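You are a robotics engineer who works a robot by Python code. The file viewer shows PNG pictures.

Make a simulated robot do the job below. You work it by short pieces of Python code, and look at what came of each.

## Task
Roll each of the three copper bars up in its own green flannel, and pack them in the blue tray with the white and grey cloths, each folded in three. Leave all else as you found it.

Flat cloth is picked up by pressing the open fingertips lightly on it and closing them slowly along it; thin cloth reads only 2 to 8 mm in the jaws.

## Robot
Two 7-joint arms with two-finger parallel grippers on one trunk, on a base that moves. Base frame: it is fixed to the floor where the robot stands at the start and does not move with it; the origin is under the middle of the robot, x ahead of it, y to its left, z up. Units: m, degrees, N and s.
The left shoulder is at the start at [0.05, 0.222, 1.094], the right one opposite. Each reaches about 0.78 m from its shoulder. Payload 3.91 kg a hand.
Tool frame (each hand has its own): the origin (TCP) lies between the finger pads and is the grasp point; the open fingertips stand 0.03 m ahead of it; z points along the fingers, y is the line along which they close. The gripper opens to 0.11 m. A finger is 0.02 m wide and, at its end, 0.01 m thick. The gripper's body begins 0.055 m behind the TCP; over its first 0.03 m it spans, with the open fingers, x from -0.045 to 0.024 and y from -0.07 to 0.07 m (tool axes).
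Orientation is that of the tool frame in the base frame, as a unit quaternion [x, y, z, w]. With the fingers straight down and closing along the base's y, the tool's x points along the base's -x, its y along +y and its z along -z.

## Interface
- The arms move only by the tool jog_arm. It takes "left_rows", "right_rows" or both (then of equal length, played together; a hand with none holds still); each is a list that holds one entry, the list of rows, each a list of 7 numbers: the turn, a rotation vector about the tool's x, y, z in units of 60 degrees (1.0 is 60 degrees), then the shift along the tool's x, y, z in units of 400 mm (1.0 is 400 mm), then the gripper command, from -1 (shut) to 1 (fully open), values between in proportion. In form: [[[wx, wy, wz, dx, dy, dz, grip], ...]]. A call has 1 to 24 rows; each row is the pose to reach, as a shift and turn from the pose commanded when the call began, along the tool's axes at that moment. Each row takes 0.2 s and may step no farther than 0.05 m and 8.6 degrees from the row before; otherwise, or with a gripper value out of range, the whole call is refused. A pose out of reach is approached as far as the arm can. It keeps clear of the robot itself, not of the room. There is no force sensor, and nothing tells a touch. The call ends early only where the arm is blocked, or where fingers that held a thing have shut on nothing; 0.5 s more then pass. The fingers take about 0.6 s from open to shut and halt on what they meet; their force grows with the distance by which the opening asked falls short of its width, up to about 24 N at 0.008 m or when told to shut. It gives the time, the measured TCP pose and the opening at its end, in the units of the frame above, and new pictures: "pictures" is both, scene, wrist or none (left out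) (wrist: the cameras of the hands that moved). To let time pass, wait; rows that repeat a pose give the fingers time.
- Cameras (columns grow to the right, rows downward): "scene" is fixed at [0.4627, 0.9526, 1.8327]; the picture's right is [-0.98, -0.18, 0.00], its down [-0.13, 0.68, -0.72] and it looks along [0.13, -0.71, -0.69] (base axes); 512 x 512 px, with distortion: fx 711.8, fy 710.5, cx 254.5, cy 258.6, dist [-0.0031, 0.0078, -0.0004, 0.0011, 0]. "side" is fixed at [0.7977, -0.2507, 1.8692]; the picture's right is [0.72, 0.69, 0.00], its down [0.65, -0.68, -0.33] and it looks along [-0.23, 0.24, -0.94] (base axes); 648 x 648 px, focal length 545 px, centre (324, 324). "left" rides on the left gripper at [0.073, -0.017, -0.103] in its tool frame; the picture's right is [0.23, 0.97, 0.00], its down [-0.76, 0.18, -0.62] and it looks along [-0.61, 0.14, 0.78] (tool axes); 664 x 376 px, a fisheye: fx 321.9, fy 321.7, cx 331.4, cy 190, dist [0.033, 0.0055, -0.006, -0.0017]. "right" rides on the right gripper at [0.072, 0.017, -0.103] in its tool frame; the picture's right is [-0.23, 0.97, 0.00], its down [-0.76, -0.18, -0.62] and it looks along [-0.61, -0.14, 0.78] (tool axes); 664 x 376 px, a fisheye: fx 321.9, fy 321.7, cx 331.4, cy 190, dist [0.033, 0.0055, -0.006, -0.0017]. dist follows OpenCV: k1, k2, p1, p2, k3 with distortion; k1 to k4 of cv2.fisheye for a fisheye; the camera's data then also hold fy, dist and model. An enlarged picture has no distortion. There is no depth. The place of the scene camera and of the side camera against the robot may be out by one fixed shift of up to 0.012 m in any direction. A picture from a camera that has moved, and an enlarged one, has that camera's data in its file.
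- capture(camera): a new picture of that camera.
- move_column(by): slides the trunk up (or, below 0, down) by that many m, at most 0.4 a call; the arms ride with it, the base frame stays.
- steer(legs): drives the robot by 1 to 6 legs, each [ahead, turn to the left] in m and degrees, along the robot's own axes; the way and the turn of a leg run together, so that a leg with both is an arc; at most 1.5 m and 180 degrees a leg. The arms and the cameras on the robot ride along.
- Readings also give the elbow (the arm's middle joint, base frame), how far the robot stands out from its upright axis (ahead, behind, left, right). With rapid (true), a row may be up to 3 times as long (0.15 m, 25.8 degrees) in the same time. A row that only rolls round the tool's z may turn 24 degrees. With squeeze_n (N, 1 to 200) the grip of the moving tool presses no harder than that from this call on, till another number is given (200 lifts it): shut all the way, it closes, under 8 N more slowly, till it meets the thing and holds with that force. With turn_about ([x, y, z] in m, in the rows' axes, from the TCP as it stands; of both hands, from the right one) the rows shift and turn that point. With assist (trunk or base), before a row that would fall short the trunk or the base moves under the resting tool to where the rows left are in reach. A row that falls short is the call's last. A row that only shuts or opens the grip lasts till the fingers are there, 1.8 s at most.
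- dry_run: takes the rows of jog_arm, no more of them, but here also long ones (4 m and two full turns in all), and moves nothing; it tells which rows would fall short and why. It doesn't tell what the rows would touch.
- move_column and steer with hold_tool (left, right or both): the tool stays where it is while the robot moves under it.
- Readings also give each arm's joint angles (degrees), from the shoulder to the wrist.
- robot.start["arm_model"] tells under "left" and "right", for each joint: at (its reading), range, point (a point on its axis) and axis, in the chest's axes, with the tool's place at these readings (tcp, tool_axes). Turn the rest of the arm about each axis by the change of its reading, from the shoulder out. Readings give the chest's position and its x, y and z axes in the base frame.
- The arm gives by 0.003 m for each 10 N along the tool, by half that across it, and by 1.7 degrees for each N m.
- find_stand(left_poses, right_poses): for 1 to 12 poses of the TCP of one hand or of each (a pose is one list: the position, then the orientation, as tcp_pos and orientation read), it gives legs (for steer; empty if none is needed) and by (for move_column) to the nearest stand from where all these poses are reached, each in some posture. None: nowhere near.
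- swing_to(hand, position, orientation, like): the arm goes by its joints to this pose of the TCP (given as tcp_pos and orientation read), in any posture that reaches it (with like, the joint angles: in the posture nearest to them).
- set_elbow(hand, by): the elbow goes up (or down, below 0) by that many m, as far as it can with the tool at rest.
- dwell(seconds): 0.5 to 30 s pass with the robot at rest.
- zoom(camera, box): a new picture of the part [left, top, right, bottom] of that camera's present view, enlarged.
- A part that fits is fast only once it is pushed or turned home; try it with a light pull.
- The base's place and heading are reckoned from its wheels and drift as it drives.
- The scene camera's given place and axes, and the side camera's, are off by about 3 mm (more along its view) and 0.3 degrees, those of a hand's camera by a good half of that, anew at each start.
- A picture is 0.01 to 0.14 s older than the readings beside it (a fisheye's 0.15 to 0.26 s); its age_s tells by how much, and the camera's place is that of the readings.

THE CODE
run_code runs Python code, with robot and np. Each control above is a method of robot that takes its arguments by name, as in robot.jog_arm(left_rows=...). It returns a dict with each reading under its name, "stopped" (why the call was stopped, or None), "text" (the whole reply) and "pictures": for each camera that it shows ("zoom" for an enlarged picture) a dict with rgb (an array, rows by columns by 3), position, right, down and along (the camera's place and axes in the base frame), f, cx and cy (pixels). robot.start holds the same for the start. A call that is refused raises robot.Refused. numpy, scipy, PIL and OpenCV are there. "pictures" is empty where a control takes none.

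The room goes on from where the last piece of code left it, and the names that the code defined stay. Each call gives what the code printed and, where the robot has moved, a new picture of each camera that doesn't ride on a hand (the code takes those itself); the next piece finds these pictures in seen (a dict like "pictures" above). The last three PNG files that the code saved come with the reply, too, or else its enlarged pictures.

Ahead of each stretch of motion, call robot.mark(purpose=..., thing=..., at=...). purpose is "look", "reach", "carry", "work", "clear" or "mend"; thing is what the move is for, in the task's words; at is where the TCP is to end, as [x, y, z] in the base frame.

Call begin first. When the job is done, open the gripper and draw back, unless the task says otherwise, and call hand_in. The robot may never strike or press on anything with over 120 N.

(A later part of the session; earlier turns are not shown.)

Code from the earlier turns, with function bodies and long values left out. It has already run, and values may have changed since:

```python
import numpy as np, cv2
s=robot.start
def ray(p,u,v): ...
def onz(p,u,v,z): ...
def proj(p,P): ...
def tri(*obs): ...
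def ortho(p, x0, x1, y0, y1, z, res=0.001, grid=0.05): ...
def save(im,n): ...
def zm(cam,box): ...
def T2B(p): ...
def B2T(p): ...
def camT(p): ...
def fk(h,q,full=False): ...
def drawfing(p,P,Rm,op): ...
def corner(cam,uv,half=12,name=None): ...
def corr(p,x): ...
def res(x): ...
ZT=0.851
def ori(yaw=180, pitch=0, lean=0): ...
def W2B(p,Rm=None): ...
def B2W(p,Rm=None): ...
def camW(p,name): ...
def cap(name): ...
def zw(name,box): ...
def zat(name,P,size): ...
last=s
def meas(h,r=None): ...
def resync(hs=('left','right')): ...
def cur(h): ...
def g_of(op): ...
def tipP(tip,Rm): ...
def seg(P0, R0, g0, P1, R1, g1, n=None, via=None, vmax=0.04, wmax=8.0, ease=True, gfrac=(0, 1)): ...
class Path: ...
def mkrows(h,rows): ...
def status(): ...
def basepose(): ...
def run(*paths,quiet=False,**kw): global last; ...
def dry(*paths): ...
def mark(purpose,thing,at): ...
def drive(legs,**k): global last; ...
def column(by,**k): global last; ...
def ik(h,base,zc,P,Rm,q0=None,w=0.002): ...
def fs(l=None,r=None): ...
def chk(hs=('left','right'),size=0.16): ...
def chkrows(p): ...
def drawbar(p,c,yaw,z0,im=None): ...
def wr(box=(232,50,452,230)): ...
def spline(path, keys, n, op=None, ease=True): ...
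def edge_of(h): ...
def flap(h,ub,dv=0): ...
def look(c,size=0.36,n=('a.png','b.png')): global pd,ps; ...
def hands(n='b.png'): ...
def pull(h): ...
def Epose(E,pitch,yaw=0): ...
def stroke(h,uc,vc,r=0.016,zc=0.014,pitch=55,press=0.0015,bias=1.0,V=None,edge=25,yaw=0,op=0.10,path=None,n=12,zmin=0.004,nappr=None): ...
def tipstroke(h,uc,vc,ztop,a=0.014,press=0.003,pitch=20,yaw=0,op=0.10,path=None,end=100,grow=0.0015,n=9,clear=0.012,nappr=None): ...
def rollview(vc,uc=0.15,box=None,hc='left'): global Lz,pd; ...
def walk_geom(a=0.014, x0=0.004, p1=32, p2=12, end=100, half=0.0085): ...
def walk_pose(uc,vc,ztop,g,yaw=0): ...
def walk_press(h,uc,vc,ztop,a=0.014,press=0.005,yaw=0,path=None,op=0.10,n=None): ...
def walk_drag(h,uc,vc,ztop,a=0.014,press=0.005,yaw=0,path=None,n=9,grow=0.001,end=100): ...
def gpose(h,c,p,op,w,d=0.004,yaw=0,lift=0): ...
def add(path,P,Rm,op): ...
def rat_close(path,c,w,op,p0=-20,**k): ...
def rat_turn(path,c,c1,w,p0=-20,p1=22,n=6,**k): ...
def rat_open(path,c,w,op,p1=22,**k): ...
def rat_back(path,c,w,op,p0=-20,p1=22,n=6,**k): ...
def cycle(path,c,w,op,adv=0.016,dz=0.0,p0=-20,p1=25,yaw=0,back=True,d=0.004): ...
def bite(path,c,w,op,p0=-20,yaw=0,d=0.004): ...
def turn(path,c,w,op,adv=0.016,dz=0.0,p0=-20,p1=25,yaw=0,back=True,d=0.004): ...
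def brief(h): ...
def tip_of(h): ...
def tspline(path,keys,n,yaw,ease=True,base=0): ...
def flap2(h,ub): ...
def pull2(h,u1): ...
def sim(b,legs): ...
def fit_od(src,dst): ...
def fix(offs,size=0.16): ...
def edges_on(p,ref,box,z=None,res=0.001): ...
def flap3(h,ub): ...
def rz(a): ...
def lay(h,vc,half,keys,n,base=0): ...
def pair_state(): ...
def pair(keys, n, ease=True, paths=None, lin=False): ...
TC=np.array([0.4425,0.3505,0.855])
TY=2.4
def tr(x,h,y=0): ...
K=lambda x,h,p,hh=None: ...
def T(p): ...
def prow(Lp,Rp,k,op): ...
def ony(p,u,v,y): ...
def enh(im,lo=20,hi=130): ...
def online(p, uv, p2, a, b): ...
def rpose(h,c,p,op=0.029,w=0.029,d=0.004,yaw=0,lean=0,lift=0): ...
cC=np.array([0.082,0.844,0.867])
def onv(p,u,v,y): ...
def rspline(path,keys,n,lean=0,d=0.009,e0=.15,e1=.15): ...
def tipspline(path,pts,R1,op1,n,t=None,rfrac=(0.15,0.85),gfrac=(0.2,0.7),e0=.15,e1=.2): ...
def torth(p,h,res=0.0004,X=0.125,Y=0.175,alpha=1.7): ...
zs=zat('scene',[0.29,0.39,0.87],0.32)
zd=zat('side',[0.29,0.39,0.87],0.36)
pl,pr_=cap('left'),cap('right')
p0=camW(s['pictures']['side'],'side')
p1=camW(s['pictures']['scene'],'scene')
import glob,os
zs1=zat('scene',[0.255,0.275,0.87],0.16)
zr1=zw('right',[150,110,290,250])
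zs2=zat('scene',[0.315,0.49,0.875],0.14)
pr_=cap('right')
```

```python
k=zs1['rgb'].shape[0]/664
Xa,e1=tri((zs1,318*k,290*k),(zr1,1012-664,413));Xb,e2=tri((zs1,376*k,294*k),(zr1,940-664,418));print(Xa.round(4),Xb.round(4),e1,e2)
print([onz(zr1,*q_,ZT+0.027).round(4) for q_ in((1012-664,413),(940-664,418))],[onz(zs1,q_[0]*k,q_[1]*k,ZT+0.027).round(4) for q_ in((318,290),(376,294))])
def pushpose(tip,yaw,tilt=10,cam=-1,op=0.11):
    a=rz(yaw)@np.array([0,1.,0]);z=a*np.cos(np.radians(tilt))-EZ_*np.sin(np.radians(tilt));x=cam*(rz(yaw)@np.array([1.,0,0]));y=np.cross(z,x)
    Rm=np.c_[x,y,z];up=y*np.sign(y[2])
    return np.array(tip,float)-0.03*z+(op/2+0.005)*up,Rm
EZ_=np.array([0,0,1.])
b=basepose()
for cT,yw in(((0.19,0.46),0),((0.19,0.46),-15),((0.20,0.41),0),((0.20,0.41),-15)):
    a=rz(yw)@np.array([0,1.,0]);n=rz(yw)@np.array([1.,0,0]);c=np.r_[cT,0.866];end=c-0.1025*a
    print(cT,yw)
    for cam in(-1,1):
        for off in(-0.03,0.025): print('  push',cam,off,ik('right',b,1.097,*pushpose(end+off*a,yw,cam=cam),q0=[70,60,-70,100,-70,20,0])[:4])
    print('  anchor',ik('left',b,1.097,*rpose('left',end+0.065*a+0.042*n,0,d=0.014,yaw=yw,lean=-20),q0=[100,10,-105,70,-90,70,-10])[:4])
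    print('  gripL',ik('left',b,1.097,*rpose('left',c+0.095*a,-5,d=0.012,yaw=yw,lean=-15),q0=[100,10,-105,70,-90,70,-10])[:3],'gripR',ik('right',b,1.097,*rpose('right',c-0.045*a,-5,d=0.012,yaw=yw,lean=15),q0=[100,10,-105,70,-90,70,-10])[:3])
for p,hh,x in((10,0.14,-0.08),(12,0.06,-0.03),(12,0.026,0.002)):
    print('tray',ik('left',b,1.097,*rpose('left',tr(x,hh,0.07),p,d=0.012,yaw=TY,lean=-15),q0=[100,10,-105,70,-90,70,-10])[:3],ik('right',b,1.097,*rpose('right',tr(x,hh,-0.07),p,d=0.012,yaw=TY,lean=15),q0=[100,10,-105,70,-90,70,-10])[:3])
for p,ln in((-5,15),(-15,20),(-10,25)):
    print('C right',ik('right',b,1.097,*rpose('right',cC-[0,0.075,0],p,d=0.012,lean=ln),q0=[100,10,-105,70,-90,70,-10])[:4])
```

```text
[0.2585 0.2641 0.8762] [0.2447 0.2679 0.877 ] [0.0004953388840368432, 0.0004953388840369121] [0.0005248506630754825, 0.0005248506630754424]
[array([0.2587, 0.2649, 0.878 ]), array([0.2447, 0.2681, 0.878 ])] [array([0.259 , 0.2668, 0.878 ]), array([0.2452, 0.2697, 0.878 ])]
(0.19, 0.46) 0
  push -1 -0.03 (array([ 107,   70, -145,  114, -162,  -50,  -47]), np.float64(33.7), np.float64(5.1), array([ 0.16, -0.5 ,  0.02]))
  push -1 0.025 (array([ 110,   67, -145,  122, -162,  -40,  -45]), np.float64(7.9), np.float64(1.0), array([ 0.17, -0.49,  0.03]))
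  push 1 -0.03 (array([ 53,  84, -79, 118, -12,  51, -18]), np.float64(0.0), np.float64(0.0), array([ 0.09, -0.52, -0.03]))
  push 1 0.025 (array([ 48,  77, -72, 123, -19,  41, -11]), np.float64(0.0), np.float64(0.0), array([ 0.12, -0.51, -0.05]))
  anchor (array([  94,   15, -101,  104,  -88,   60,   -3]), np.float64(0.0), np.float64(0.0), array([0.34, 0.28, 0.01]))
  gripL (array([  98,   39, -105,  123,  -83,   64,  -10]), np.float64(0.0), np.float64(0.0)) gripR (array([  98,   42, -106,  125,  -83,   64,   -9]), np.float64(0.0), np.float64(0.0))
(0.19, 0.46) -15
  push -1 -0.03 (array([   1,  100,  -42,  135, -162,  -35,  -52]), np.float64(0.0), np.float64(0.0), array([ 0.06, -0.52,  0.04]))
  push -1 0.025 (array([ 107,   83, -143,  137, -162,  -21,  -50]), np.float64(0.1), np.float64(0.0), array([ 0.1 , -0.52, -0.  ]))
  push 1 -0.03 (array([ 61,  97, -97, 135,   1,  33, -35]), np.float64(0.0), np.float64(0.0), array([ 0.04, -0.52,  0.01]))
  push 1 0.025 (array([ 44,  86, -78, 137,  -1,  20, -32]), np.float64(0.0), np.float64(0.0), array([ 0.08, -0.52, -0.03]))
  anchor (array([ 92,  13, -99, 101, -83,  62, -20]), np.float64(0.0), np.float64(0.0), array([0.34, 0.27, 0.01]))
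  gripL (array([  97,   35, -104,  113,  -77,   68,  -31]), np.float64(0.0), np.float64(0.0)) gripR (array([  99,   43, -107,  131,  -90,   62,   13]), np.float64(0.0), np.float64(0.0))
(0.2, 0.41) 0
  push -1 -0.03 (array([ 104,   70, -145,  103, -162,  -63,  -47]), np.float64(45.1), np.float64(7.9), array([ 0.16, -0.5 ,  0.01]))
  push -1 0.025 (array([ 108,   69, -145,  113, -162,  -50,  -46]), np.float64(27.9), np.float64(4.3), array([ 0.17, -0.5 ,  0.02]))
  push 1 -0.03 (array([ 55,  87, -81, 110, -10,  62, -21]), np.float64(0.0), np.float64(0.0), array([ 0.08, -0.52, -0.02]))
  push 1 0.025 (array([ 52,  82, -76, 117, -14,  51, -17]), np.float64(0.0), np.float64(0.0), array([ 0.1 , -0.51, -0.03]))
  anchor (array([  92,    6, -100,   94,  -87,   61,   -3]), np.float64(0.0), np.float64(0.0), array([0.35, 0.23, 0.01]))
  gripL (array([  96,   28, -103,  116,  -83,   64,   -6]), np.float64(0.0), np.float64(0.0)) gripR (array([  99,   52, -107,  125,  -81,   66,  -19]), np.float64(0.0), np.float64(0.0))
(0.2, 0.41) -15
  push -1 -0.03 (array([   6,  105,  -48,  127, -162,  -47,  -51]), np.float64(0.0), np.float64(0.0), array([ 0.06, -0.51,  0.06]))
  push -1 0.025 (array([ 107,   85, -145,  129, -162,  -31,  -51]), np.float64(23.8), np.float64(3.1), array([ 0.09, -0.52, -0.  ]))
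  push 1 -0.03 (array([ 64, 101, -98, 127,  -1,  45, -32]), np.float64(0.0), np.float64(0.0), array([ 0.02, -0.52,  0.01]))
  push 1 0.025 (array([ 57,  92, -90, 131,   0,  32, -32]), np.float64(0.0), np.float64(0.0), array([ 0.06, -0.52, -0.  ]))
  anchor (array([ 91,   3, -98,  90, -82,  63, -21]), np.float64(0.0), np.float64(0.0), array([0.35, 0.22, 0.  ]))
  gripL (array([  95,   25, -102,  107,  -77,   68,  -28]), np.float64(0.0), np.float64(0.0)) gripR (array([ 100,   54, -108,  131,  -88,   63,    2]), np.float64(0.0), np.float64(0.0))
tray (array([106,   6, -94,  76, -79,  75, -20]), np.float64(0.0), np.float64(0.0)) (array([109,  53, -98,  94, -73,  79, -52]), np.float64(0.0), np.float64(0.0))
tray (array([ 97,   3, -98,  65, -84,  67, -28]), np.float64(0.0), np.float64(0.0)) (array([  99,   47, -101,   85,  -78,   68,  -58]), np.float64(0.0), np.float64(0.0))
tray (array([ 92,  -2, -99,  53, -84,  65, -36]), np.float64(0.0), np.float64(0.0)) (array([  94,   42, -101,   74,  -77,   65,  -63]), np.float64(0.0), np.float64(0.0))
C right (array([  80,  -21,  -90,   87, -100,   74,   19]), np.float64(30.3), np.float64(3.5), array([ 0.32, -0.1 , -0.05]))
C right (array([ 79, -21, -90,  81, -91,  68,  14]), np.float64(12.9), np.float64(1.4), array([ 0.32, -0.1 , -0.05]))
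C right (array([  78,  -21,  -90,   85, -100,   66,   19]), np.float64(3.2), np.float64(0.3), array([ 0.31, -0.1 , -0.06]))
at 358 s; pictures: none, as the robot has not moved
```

```python
cA=np.array([0.2755,0.3655,0.865]);YA=-14.3
P,Rm=rpose('right',cA,2,d=0.0095,yaw=YA);tA=P+0.03*Rm[:,2];print(tA)
Rp=Path('right');tipspline(Rp,[[0.30,0.361,0.955],tA+[0,0,0.065],tA+[0,0,0.03],tA],Rm,0.06,12,rfrac=(0,0.5),gfrac=(0,0.35),e1=0.3)
print(chkrows(Rp))
for (c,Rc,_) in Rp.rows: print((c+0.03*Rc[:,2]).round(3),end=' ')
r=dry(Rp)
if 'every row' in r['text']:
    mark('mend','roll A: copper bar in its green flannel',P);run(Rp);look(cA,0.40);hands()
```

```text
[0.2758 0.3654 0.8555]
(np.float64(0.02), np.float64(5.8))
[0.357 0.347 0.976] [0.339 0.351 0.973] [0.32  0.356 0.966] [0.304 0.36  0.957] [0.289 0.363 0.946] [0.278 0.365 0.929] [0.276 0.365 0.912] [0.276 0.365 0.894] [0.276 0.365 0.877] [0.276 0.365 0.865] [0.276 0.365 0.858] [0.276 0.365 0.856] dry 12 rows: every row is in reach
left tcp [0.11   0.866  0.9496] err mm [-0.4 -0.2 -0.8] deg 0.4 open 0.0595 q [105  95 -99 119 -66 107 -60]
right tcp [0.2758 0.3662 0.886 ] err mm [1.  0.5 0.5] deg 0.0 open 0.0605 q [ 109   35 -117  111  -83   70   -3]
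t 361.4 base [-0.1357  0.4868  1.1297] chest z 1.0977
at 361 s; pictures: scene, side, a.png, b.png
```

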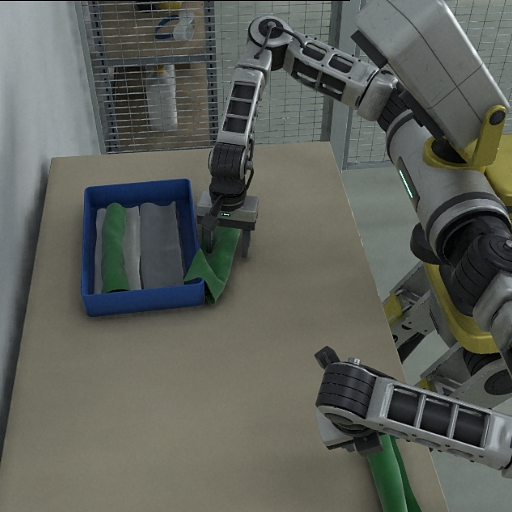

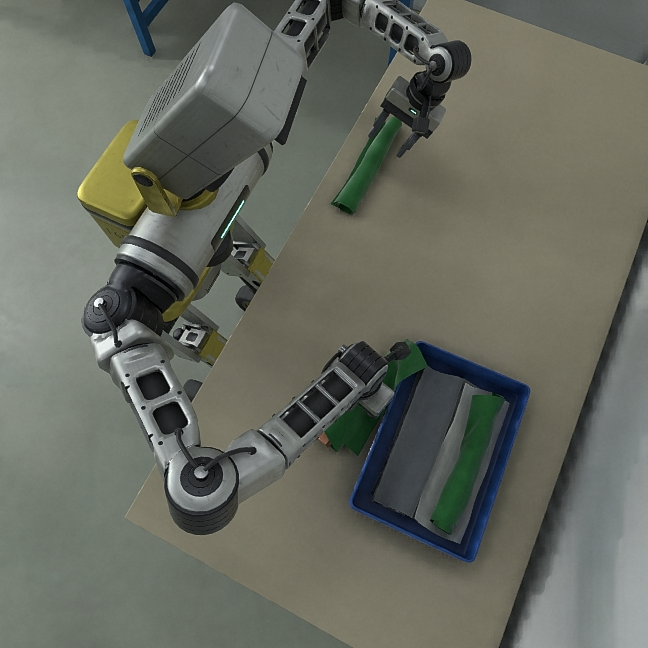

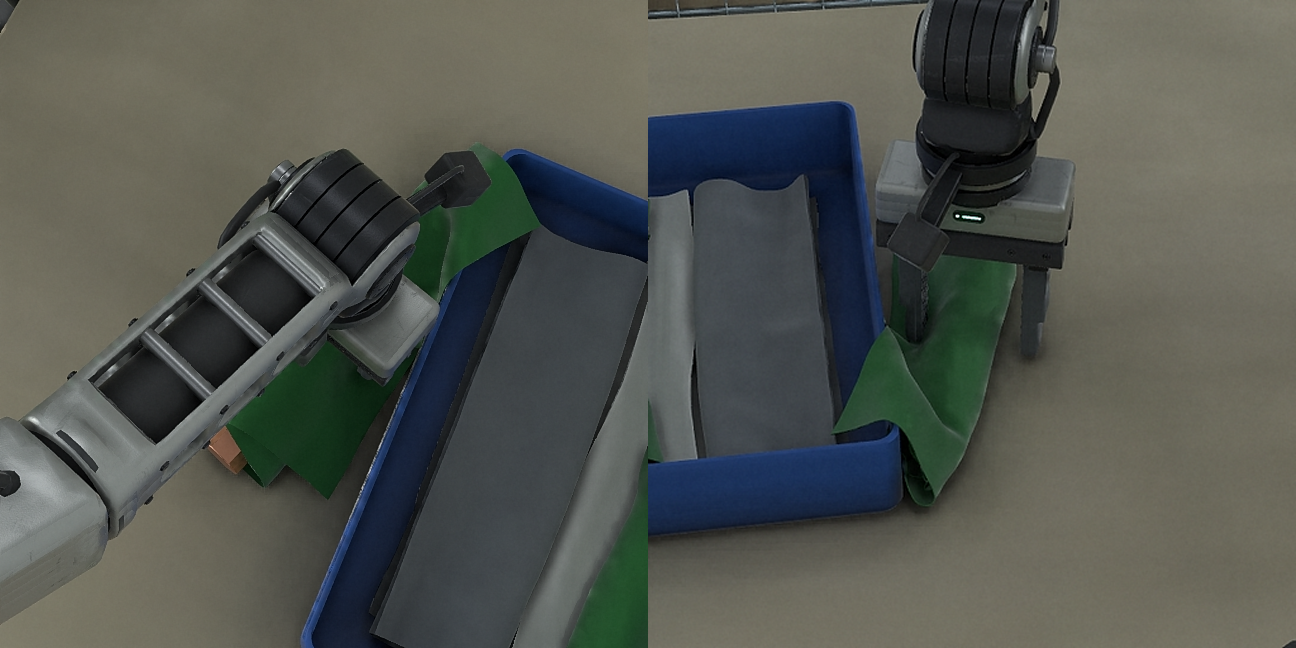

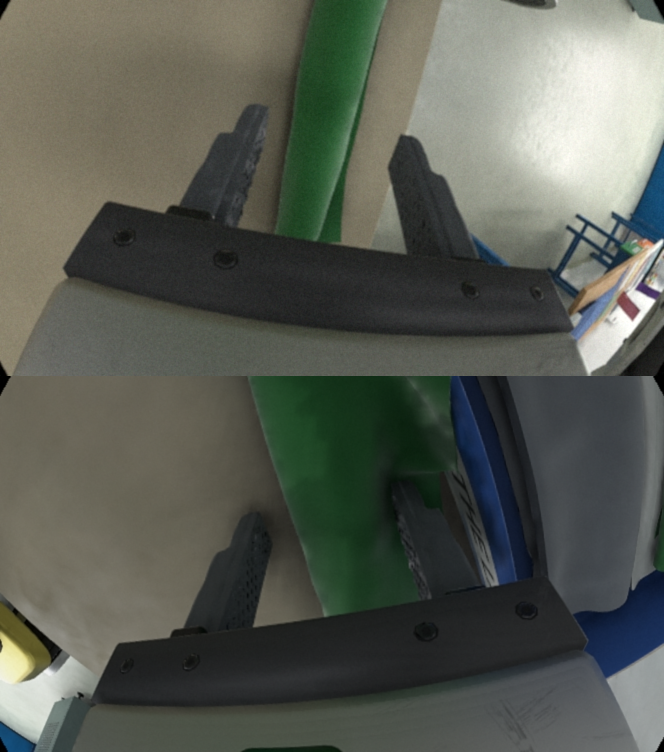

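```python
Rp=Path('right');cA=np.array([0.2765,0.3655,0.865])
P,Rm=rpose('right',cA,2,d=0.0100,yaw=YA)
for o in(0.048,0.037,0): add(Rp,P,Rm,o)
run(Rp)
op=last['right_opening'];print(op)
if 0.026<op<0.042:
    keys=[(0,cA,2,YA),(0.12,cA+[-0.003,0.001,0.007],2,YA),(0.55,[0.232,0.388,0.873],1,-8),(0.9,[0.193,0.409,0.871],0,0),(1,[0.19,0.41,0.866],0,0)]
    Rp=rspline(Path('right'),keys,12,d=0.010);r=dry(Rp)
    if 'every row' in r['text']:
        mark('mend','roll A: copper bar in its green flannel',Rp.P);run(Rp);look([0.2,0.41,0.87],0.40);hands()
```

```text
left tcp [0.1101 0.866  0.9496] err mm [-0.3 -0.3 -0.8] deg 0.5 open 0.0595 q [105  95 -99 119 -66 107 -60]
right tcp [0.2772 0.366  0.8854] err mm [1.3 0.3 0.4] deg 0.6 open 0.0313 q [ 109   35 -117  111  -83   70   -2]
t 362.6 base [-0.1357  0.4869  1.1297] chest z 1.0977
0.0313
dry 12 rows: every row is in reach
left tcp [0.1103 0.8659 0.9494] err mm [-0.1 -0.3 -1. ] deg 0.5 open 0.0595 q [105  95 -99 119 -66 107 -60]
right tcp [0.196  0.4095 0.8906] err mm [ 6.  -0.5  4.6] deg 1.7 open 0.0282 q [ 110   29 -114  125  -84   69    3]
t 365.3 base [-0.133   0.4888  1.0297] chest z 1.0967
at 365 s; pictures: scene, side, a.png, b.png
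```

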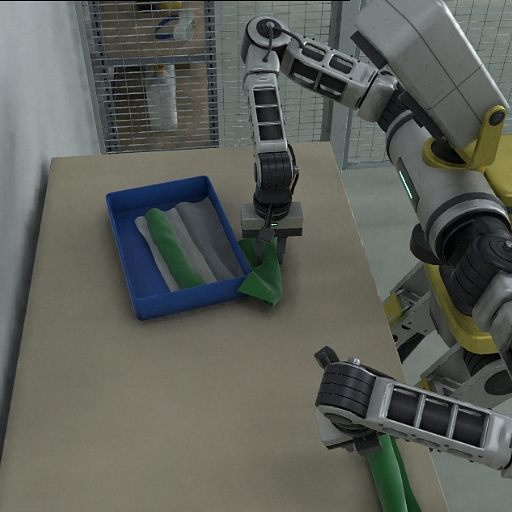

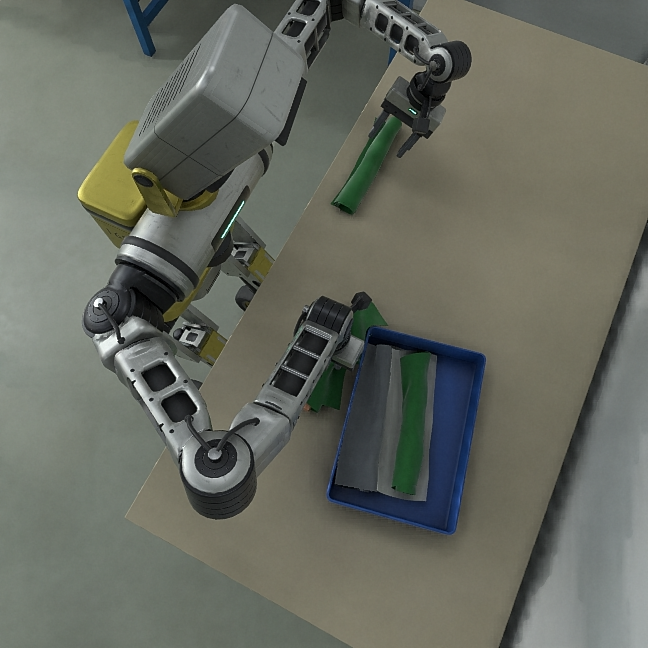

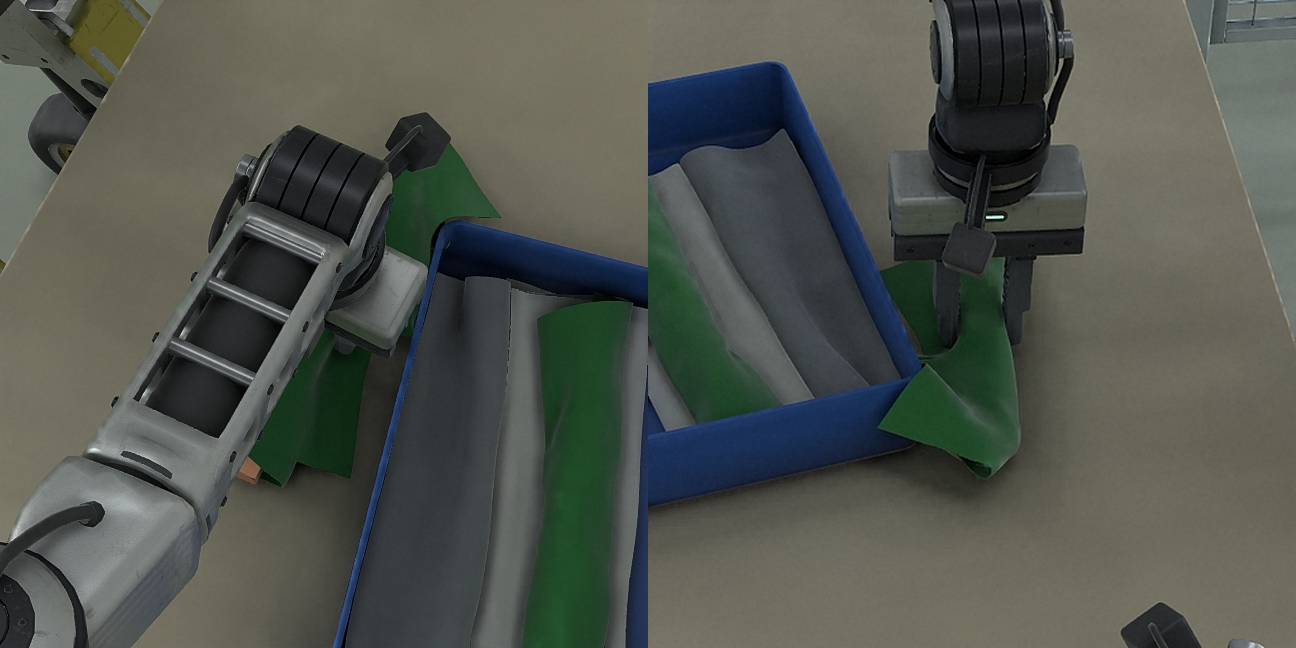

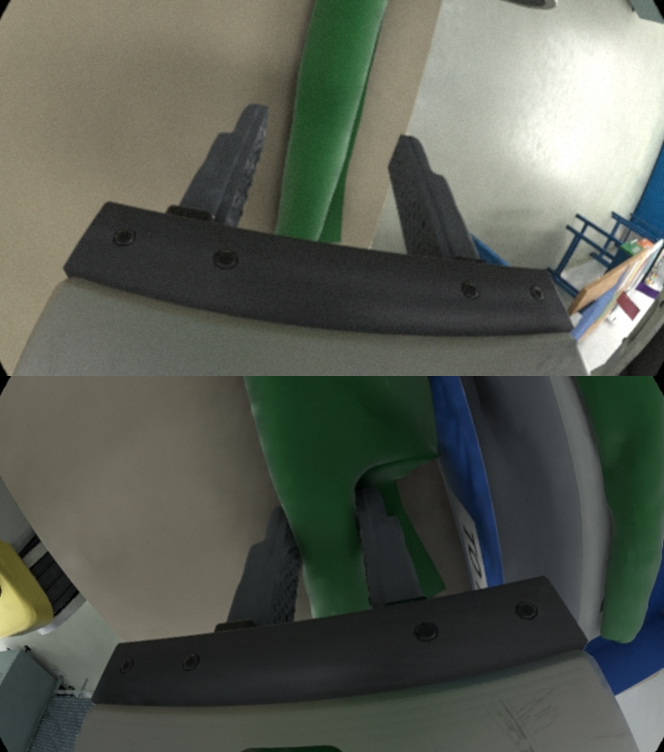

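```python
zs1=zat('scene',[0.255,0.47,0.89],0.13);zr1=zw('right',[340,0,520,180]);zd1=zat('side',[0.25,0.48,0.89],0.16)
save(cv2.convertScaleAbs(np.hstack([cv2.resize(zs1['rgb'],(664,664),interpolation=cv2.INTER_CUBIC),zr1['rgb'],cv2.resize(zd1['rgb'],(664,664),interpolation=cv2.INTER_CUBIC)]),alpha=2),'a.png')
zs=zat('scene',[0.35,0.38,0.88],0.5);zd=zat('side',[0.35,0.38,0.88],0.5)
save(cv2.convertScaleAbs(np.hstack([cv2.resize(zs['rgb'],(972,972),interpolation=cv2.INTER_CUBIC),cv2.resize(zd['rgb'],(972,972),interpolation=cv2.INTER_CUBIC)]),alpha=1.7),'b.png')
print(last['text'])
```

```text
t: 365.3
left_tcp_pos: [0.4025, 0.3678, 0.9494]
left_orientation: [0.797, -0.565, 0.0, 0.211]
left_opening: 0.0595
left_joint angles: [105.3, 95.4, -99.1, 119.4, -65.9, 107.1, -59.5]
left_elbow: [0.161, 0.445, 1.091]
right_tcp_pos: [0.6148, -0.0452, 0.8906]
right_orientation: [0.606, 0.795, 0.006, 0.008]
right_opening: 0.0282
right_joint angles: [110.5, 29.4, -114.4, 124.7, -83.8, 69.1, 2.7]
right_elbow: [0.674, -0.308, 1.183]
right joints allow a turn about the tool's z of: [170.0, -170.0]
trunk travel left (down, up): [-0.339, 0.143]
robot x, y, heading: [0.2769, -0.0631, 17.6]
stands out: [0.38, 0.29, 0.58, 0.42]
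chest position: [0.2776, -0.0639, 1.0967]
chest axes: [[0.9533, 0.302, -0.0003], [-0.302, 0.9533, 0.0001], [0.0003, 0.0, 1.0]]
at 365 s; pictures: a.png, b.png
```

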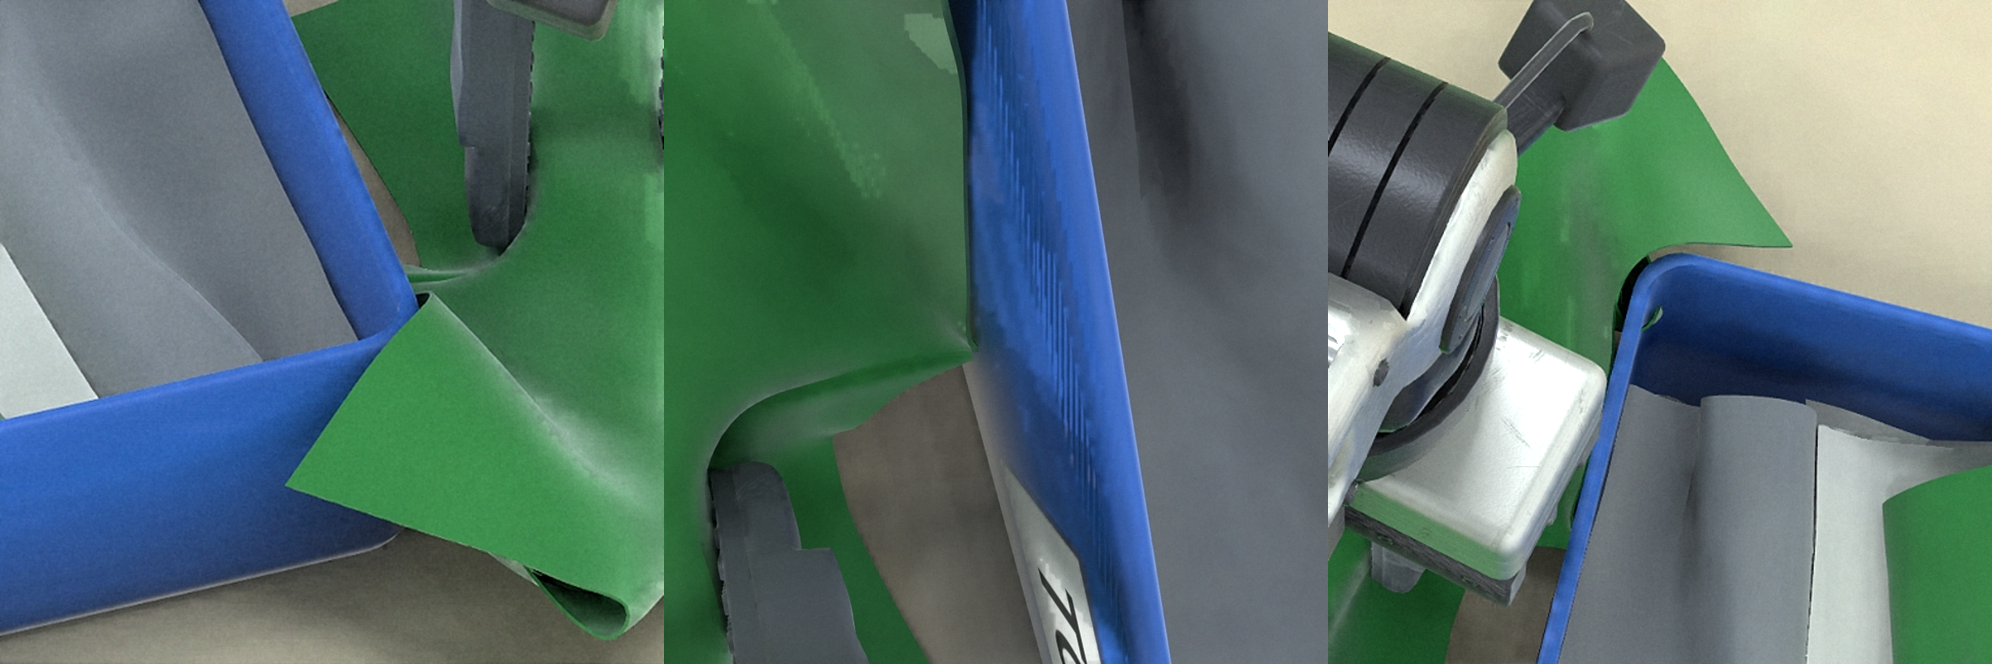

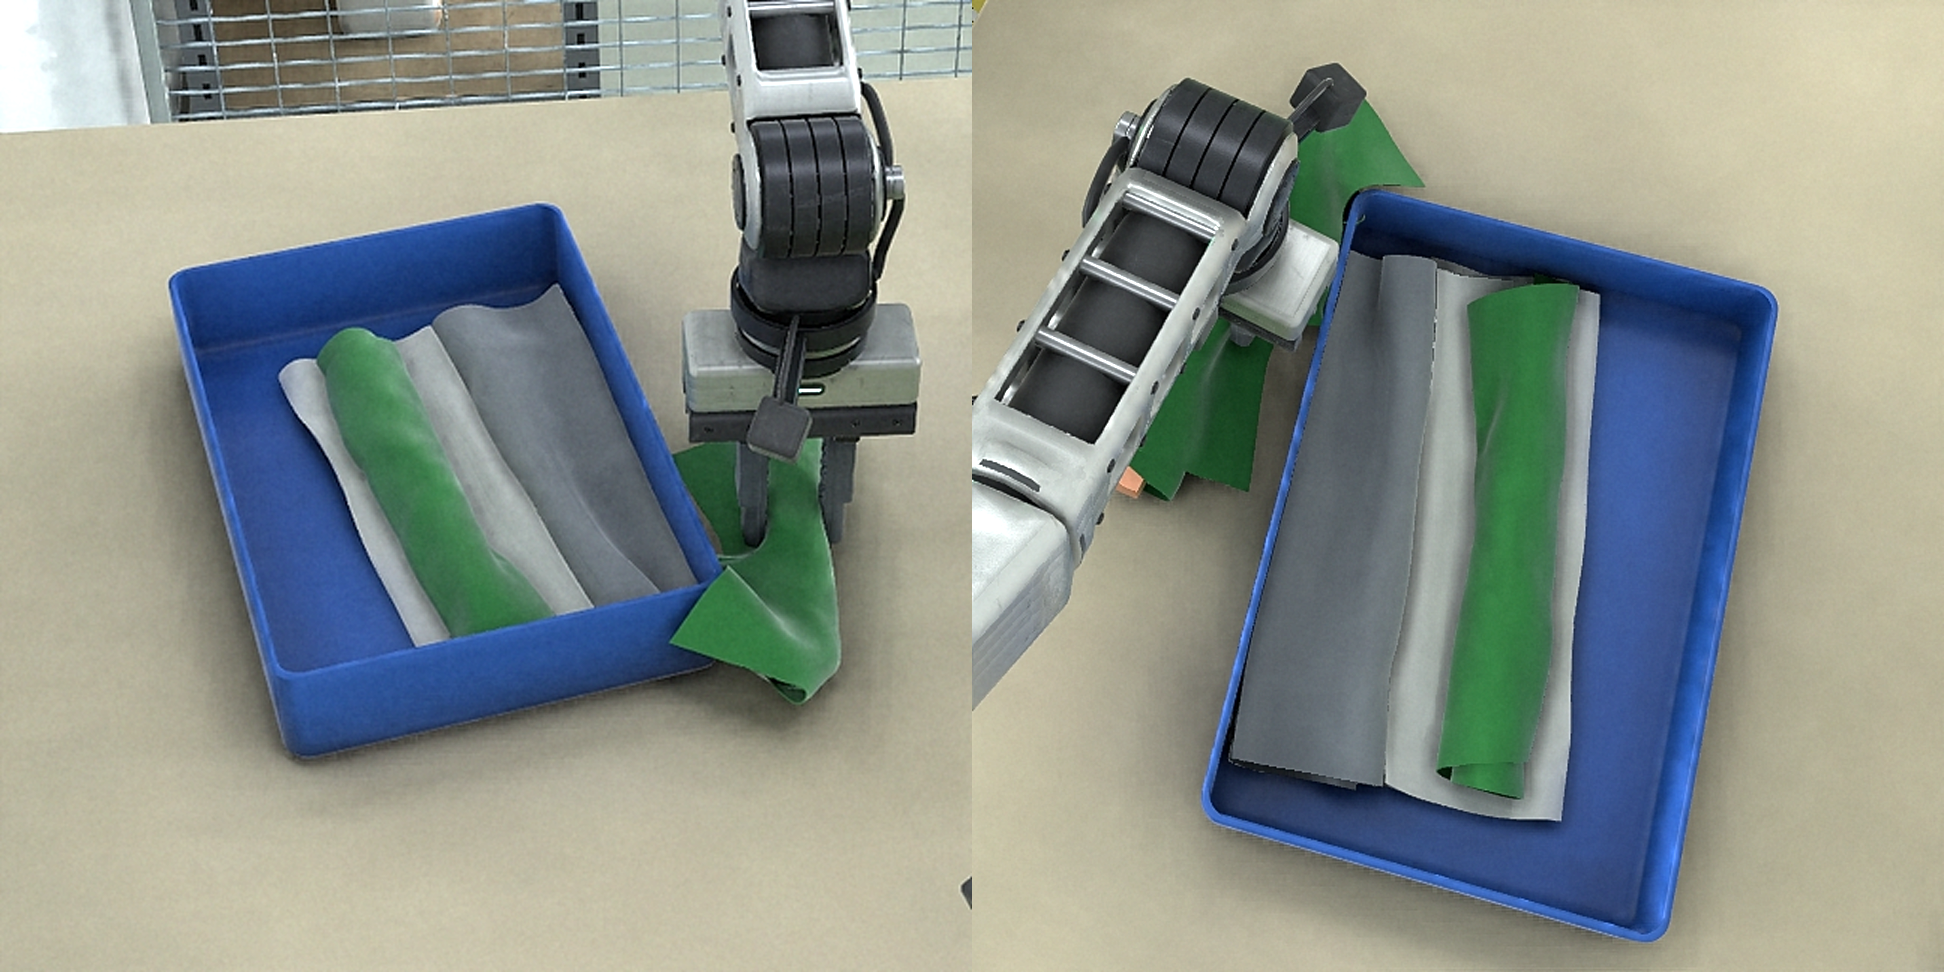

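```python
ks=zs['rgb'].shape[0]/972;kd=zd['rgb'].shape[0]/972
for nm,a,b_ in [('far-right',(176,277),(1657-972,934)),('near-right',(549,208),(1209-972,811)),('near-left',(717,578),(1365-972,195)),('far-left',(282,675),(1770-972,296))]:
    X,e=tri((zs,a[0]*ks,a[1]*ks),(zd,b_[0]*kd,b_[1]*kd));print(nm,X.round(4),np.round(e,4))
k1=zs1['rgb'].shape[0]/664;k2=zd1['rgb'].shape[0]/664
print('snag (hand+side)',tri((zr1,972-664,355),(zd1,(1618-1328)*k2,335*k2)))
print('flap corner',tri((zs1,287*k1,486*k1),(zd1,(1792-1328)*k2,246*k2)))
print('flap peak',tri((zs1,428*k1,293*k1),(zd1,(1640-1328)*k2,262*k2)))
zd2=zat('side',[0.255,0.485,0.895],0.07);zs2=zat('scene',[0.25,0.48,0.895],0.09)
save(cv2.convertScaleAbs(np.hstack([cv2.resize(zs2['rgb'],(900,900),interpolation=cv2.INTER_CUBIC),cv2.resize(zd2['rgb'],(900,900),interpolation=cv2.INTER_CUBIC)]),alpha=2.2),'a.png')
save(cv2.convertScaleAbs(cv2.resize(cap('left')['rgb'],None,fx=2,fy=2),alpha=1.2),'b.png')
```

```text
far-right [0.5111 0.2265 0.9092] [0.0004 0.0004]
near-right [0.3057 0.1836 0.9076] [0.0001 0.0001]
near-left [0.2436 0.489  0.9109] [0.0004 0.0004]
far-left [0.4499 0.5311 0.9107] [0.0007 0.0007]
snag (hand+side) (array([0.2369, 0.4594, 0.9291]), [0.007192797578568191, 0.007192797578568176])
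flap corner (array([0.2687, 0.5134, 0.894 ]), [0.00013191264012497736, 0.00013191264012513943])
flap peak (array([0.2389, 0.4858, 0.9158]), [0.0004277763939776395, 0.0004277763939775604])
at 365 s; pictures: a.png, b.png
```

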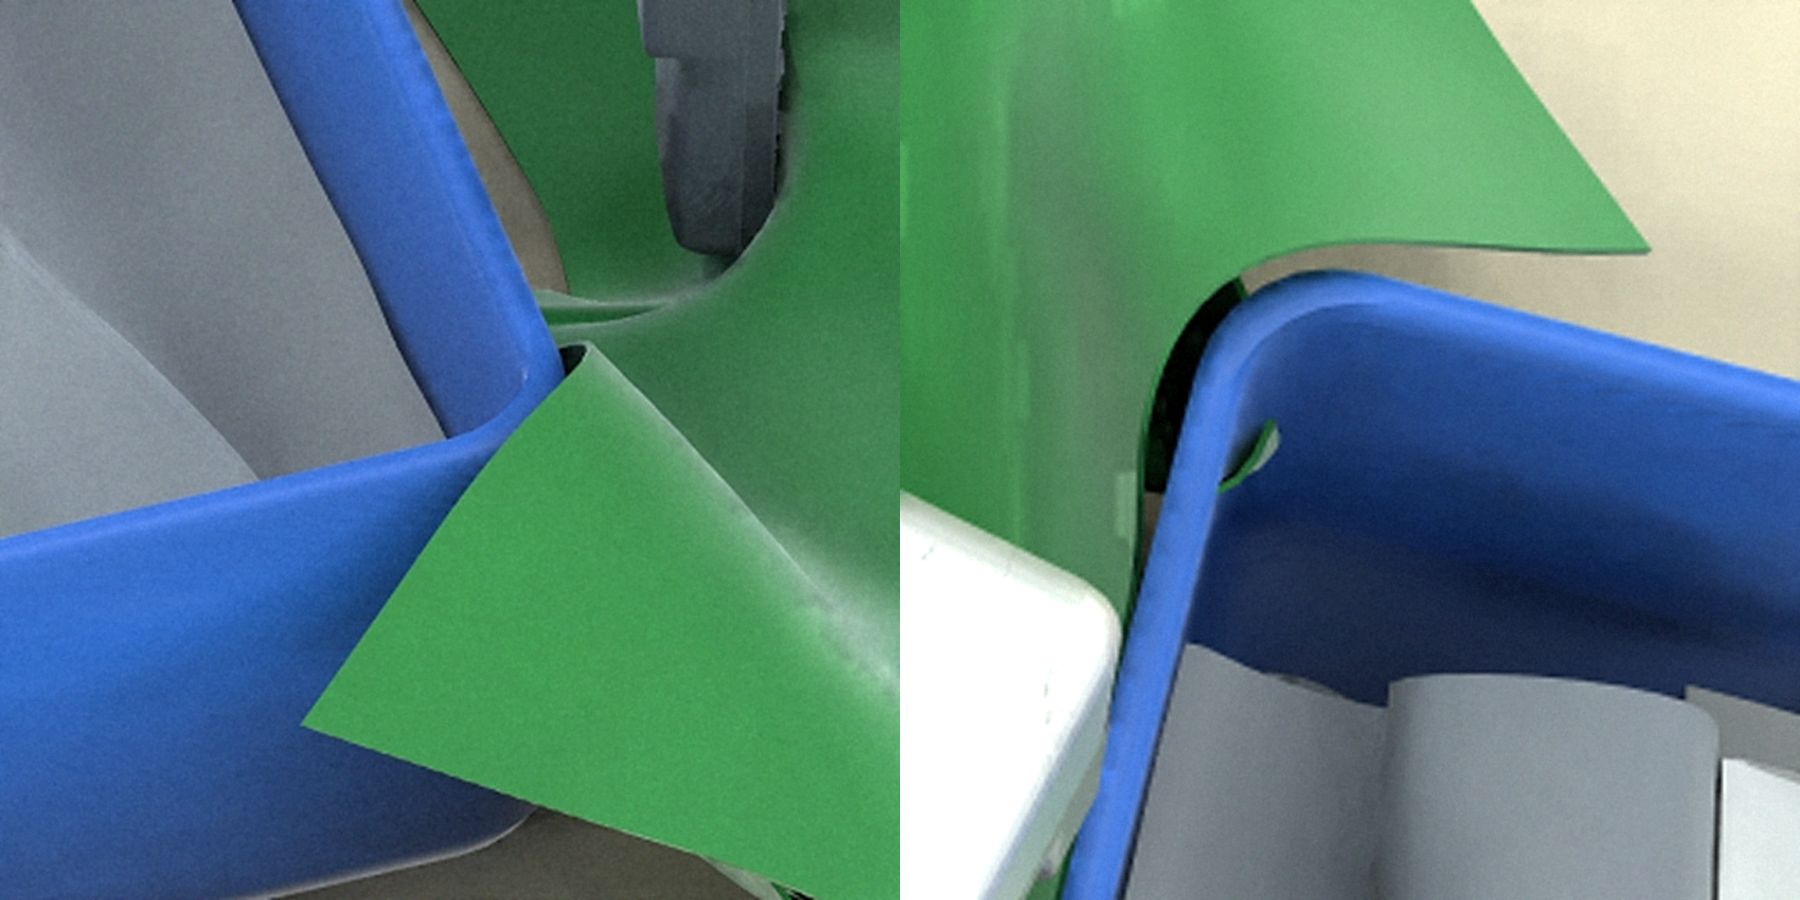

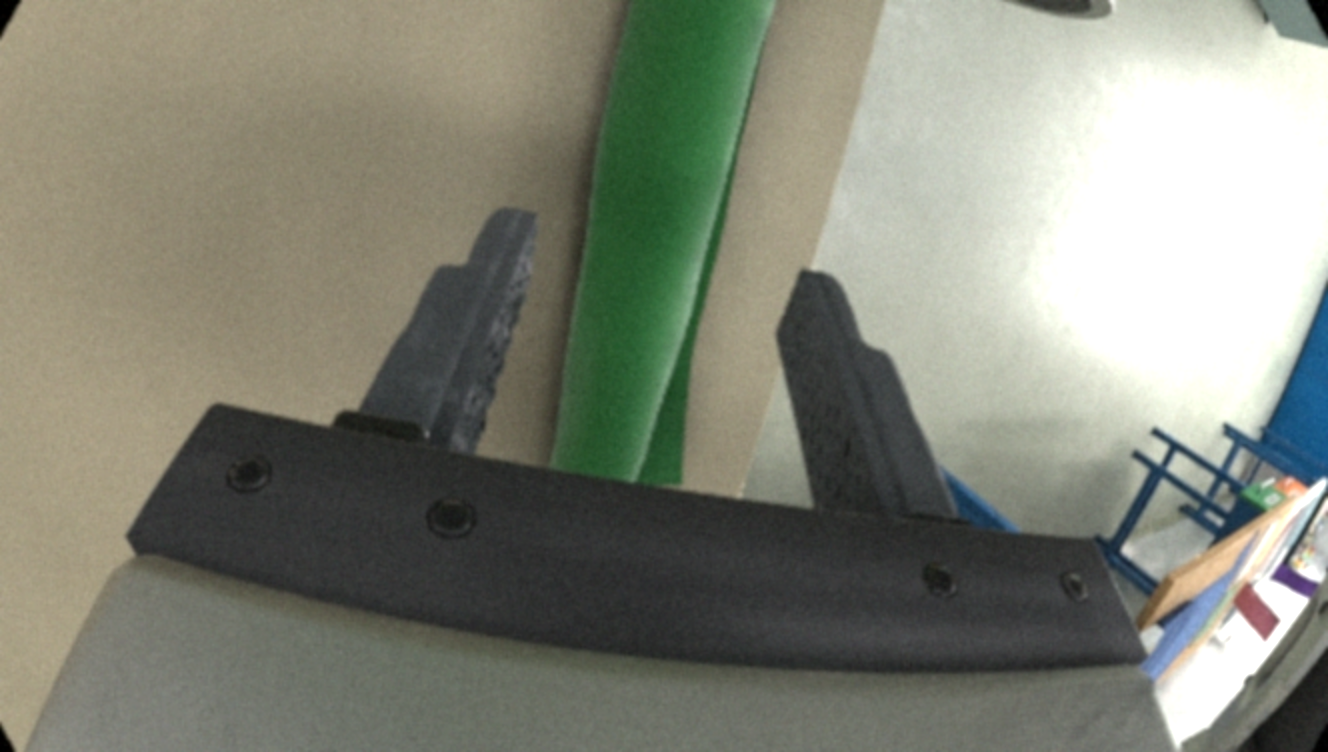

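```python
TC0,TY0=TC.copy(),TY
Rp=Path('right');c=np.array([0.199,0.411,0.8705])
add(Rp,*rpose('right',c,0,d=0.010),0.036);add(Rp,*rpose('right',c+[0,0,0.002],0,d=0.010),0.047)
R1=rz(28)@ori(-90,0)
tipspline(Rp,[[0.199,0.412,0.90],[0.208,0.44,0.945],[0.224,0.495,0.96]],R1,0.034,9,rfrac=(0.4,1),gfrac=(0.5,1),e1=0.3)
print(chkrows(Rp))
r=dry(Rp)
if 'every row' in r['text']:
    mark('mend','green flannel of roll A, caught on the tray',Rp.P);run(Rp);look([0.23,0.46,0.89],0.30);hands()
```

```text
(np.float64(0.024), np.float64(9.8))
dry 11 rows: every row is in reach
Traceback (most recent call last):
  File "code127", line 9, in <module>
    mark('mend','green flannel of roll A, caught on the tray',Rp.P);run(Rp);look([0.23,0.46,0.89],0.30);hands()
                                                                    ~~~^^^^
  File "code11", line 91, in run
    last=robot.jog_arm(**a,**kw)
Refused: row 8 steps farther than a row can; nothing moved
at 365 s; pictures: scene, side
```

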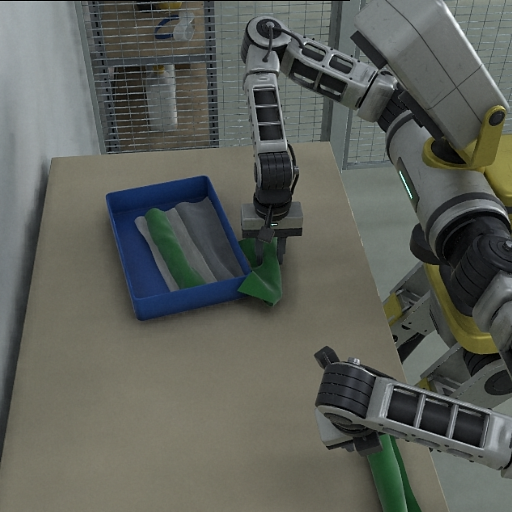

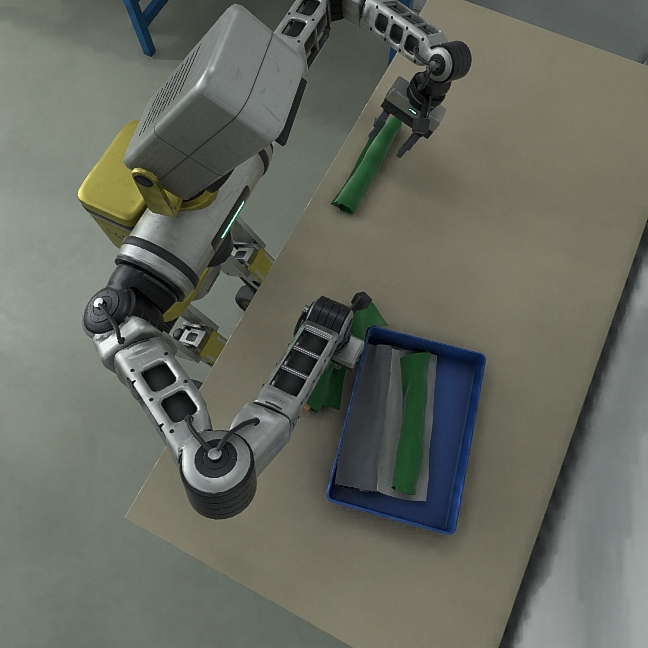

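```python
Rp=Path('right')
add(Rp,*rpose('right',c,0,d=0.010),0.036);add(Rp,*rpose('right',c+[0,0,0.002],0,d=0.010),0.047)
tipspline(Rp,[[0.199,0.412,0.90],[0.208,0.44,0.945],[0.224,0.495,0.96]],R1,0.034,11,rfrac=(0.3,1),gfrac=(0.5,1),e1=0.3)
print(chkrows(Rp))
r=dry(Rp)
if 'every row' in r['text']:
    run(Rp);look([0.23,0.46,0.89],0.30);hands()
```

```text
(np.float64(0.02), np.float64(7.0))
dry 13 rows: every row is in reach
left tcp [0.11   0.866  0.9496] err mm [-0.4 -0.2 -0.8] deg 0.4 open 0.0595 q [105  95 -99 119 -66 107 -60]
right tcp [0.2254 0.4955 0.9903] err mm [1.4 0.5 0.3] deg 0.1 open 0.0341 q [ 114   16 -100  105  -68   82  -31]
t 368.3 base [-0.1331  0.4888  1.0297] chest z 1.0968
at 368 s; pictures: scene, side, a.png, b.png
```

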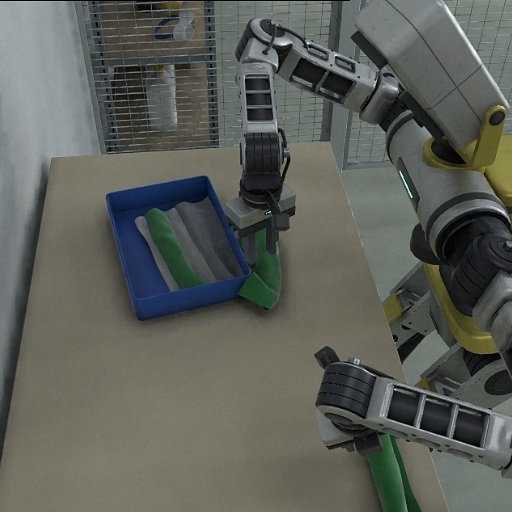

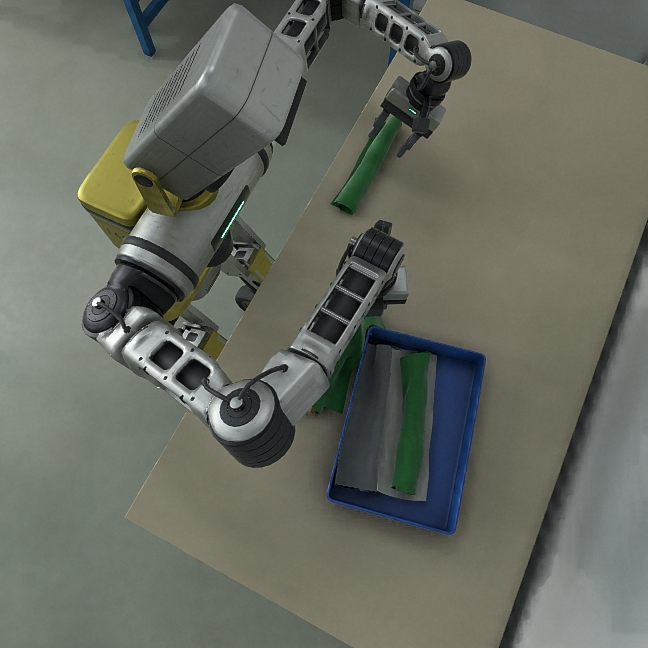

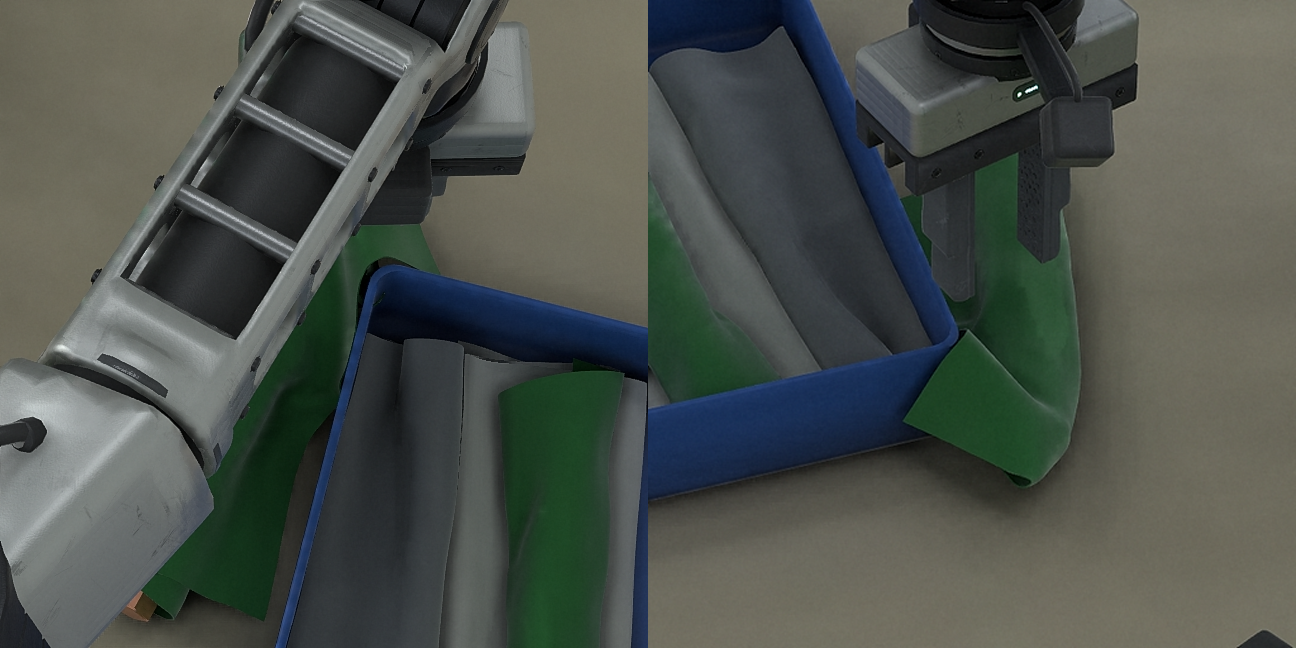

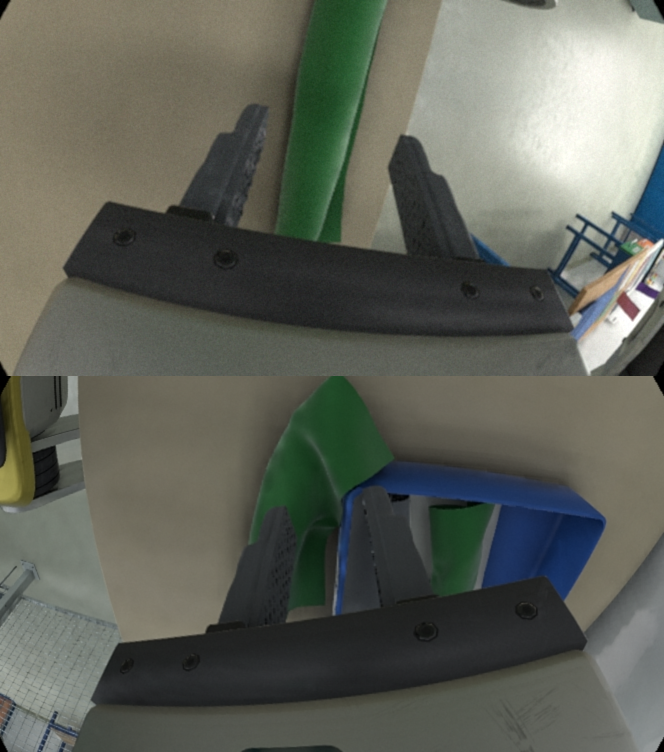

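```python
zs1=zat('scene',[0.235,0.495,0.895],0.12);zr1=zw('right',[235,0,435,200]);zd1=zat('side',[0.25,0.47,0.89],0.12)
save(cv2.convertScaleAbs(np.hstack([cv2.resize(zs1['rgb'],(664,664),interpolation=cv2.INTER_CUBIC),zr1['rgb'],cv2.resize(zd1['rgb'],(664,664),interpolation=cv2.INTER_CUBIC)]),alpha=2),'a.png')
save(chk(),'b.png')
```

```text
at 368 s; pictures: a.png, b.png
```

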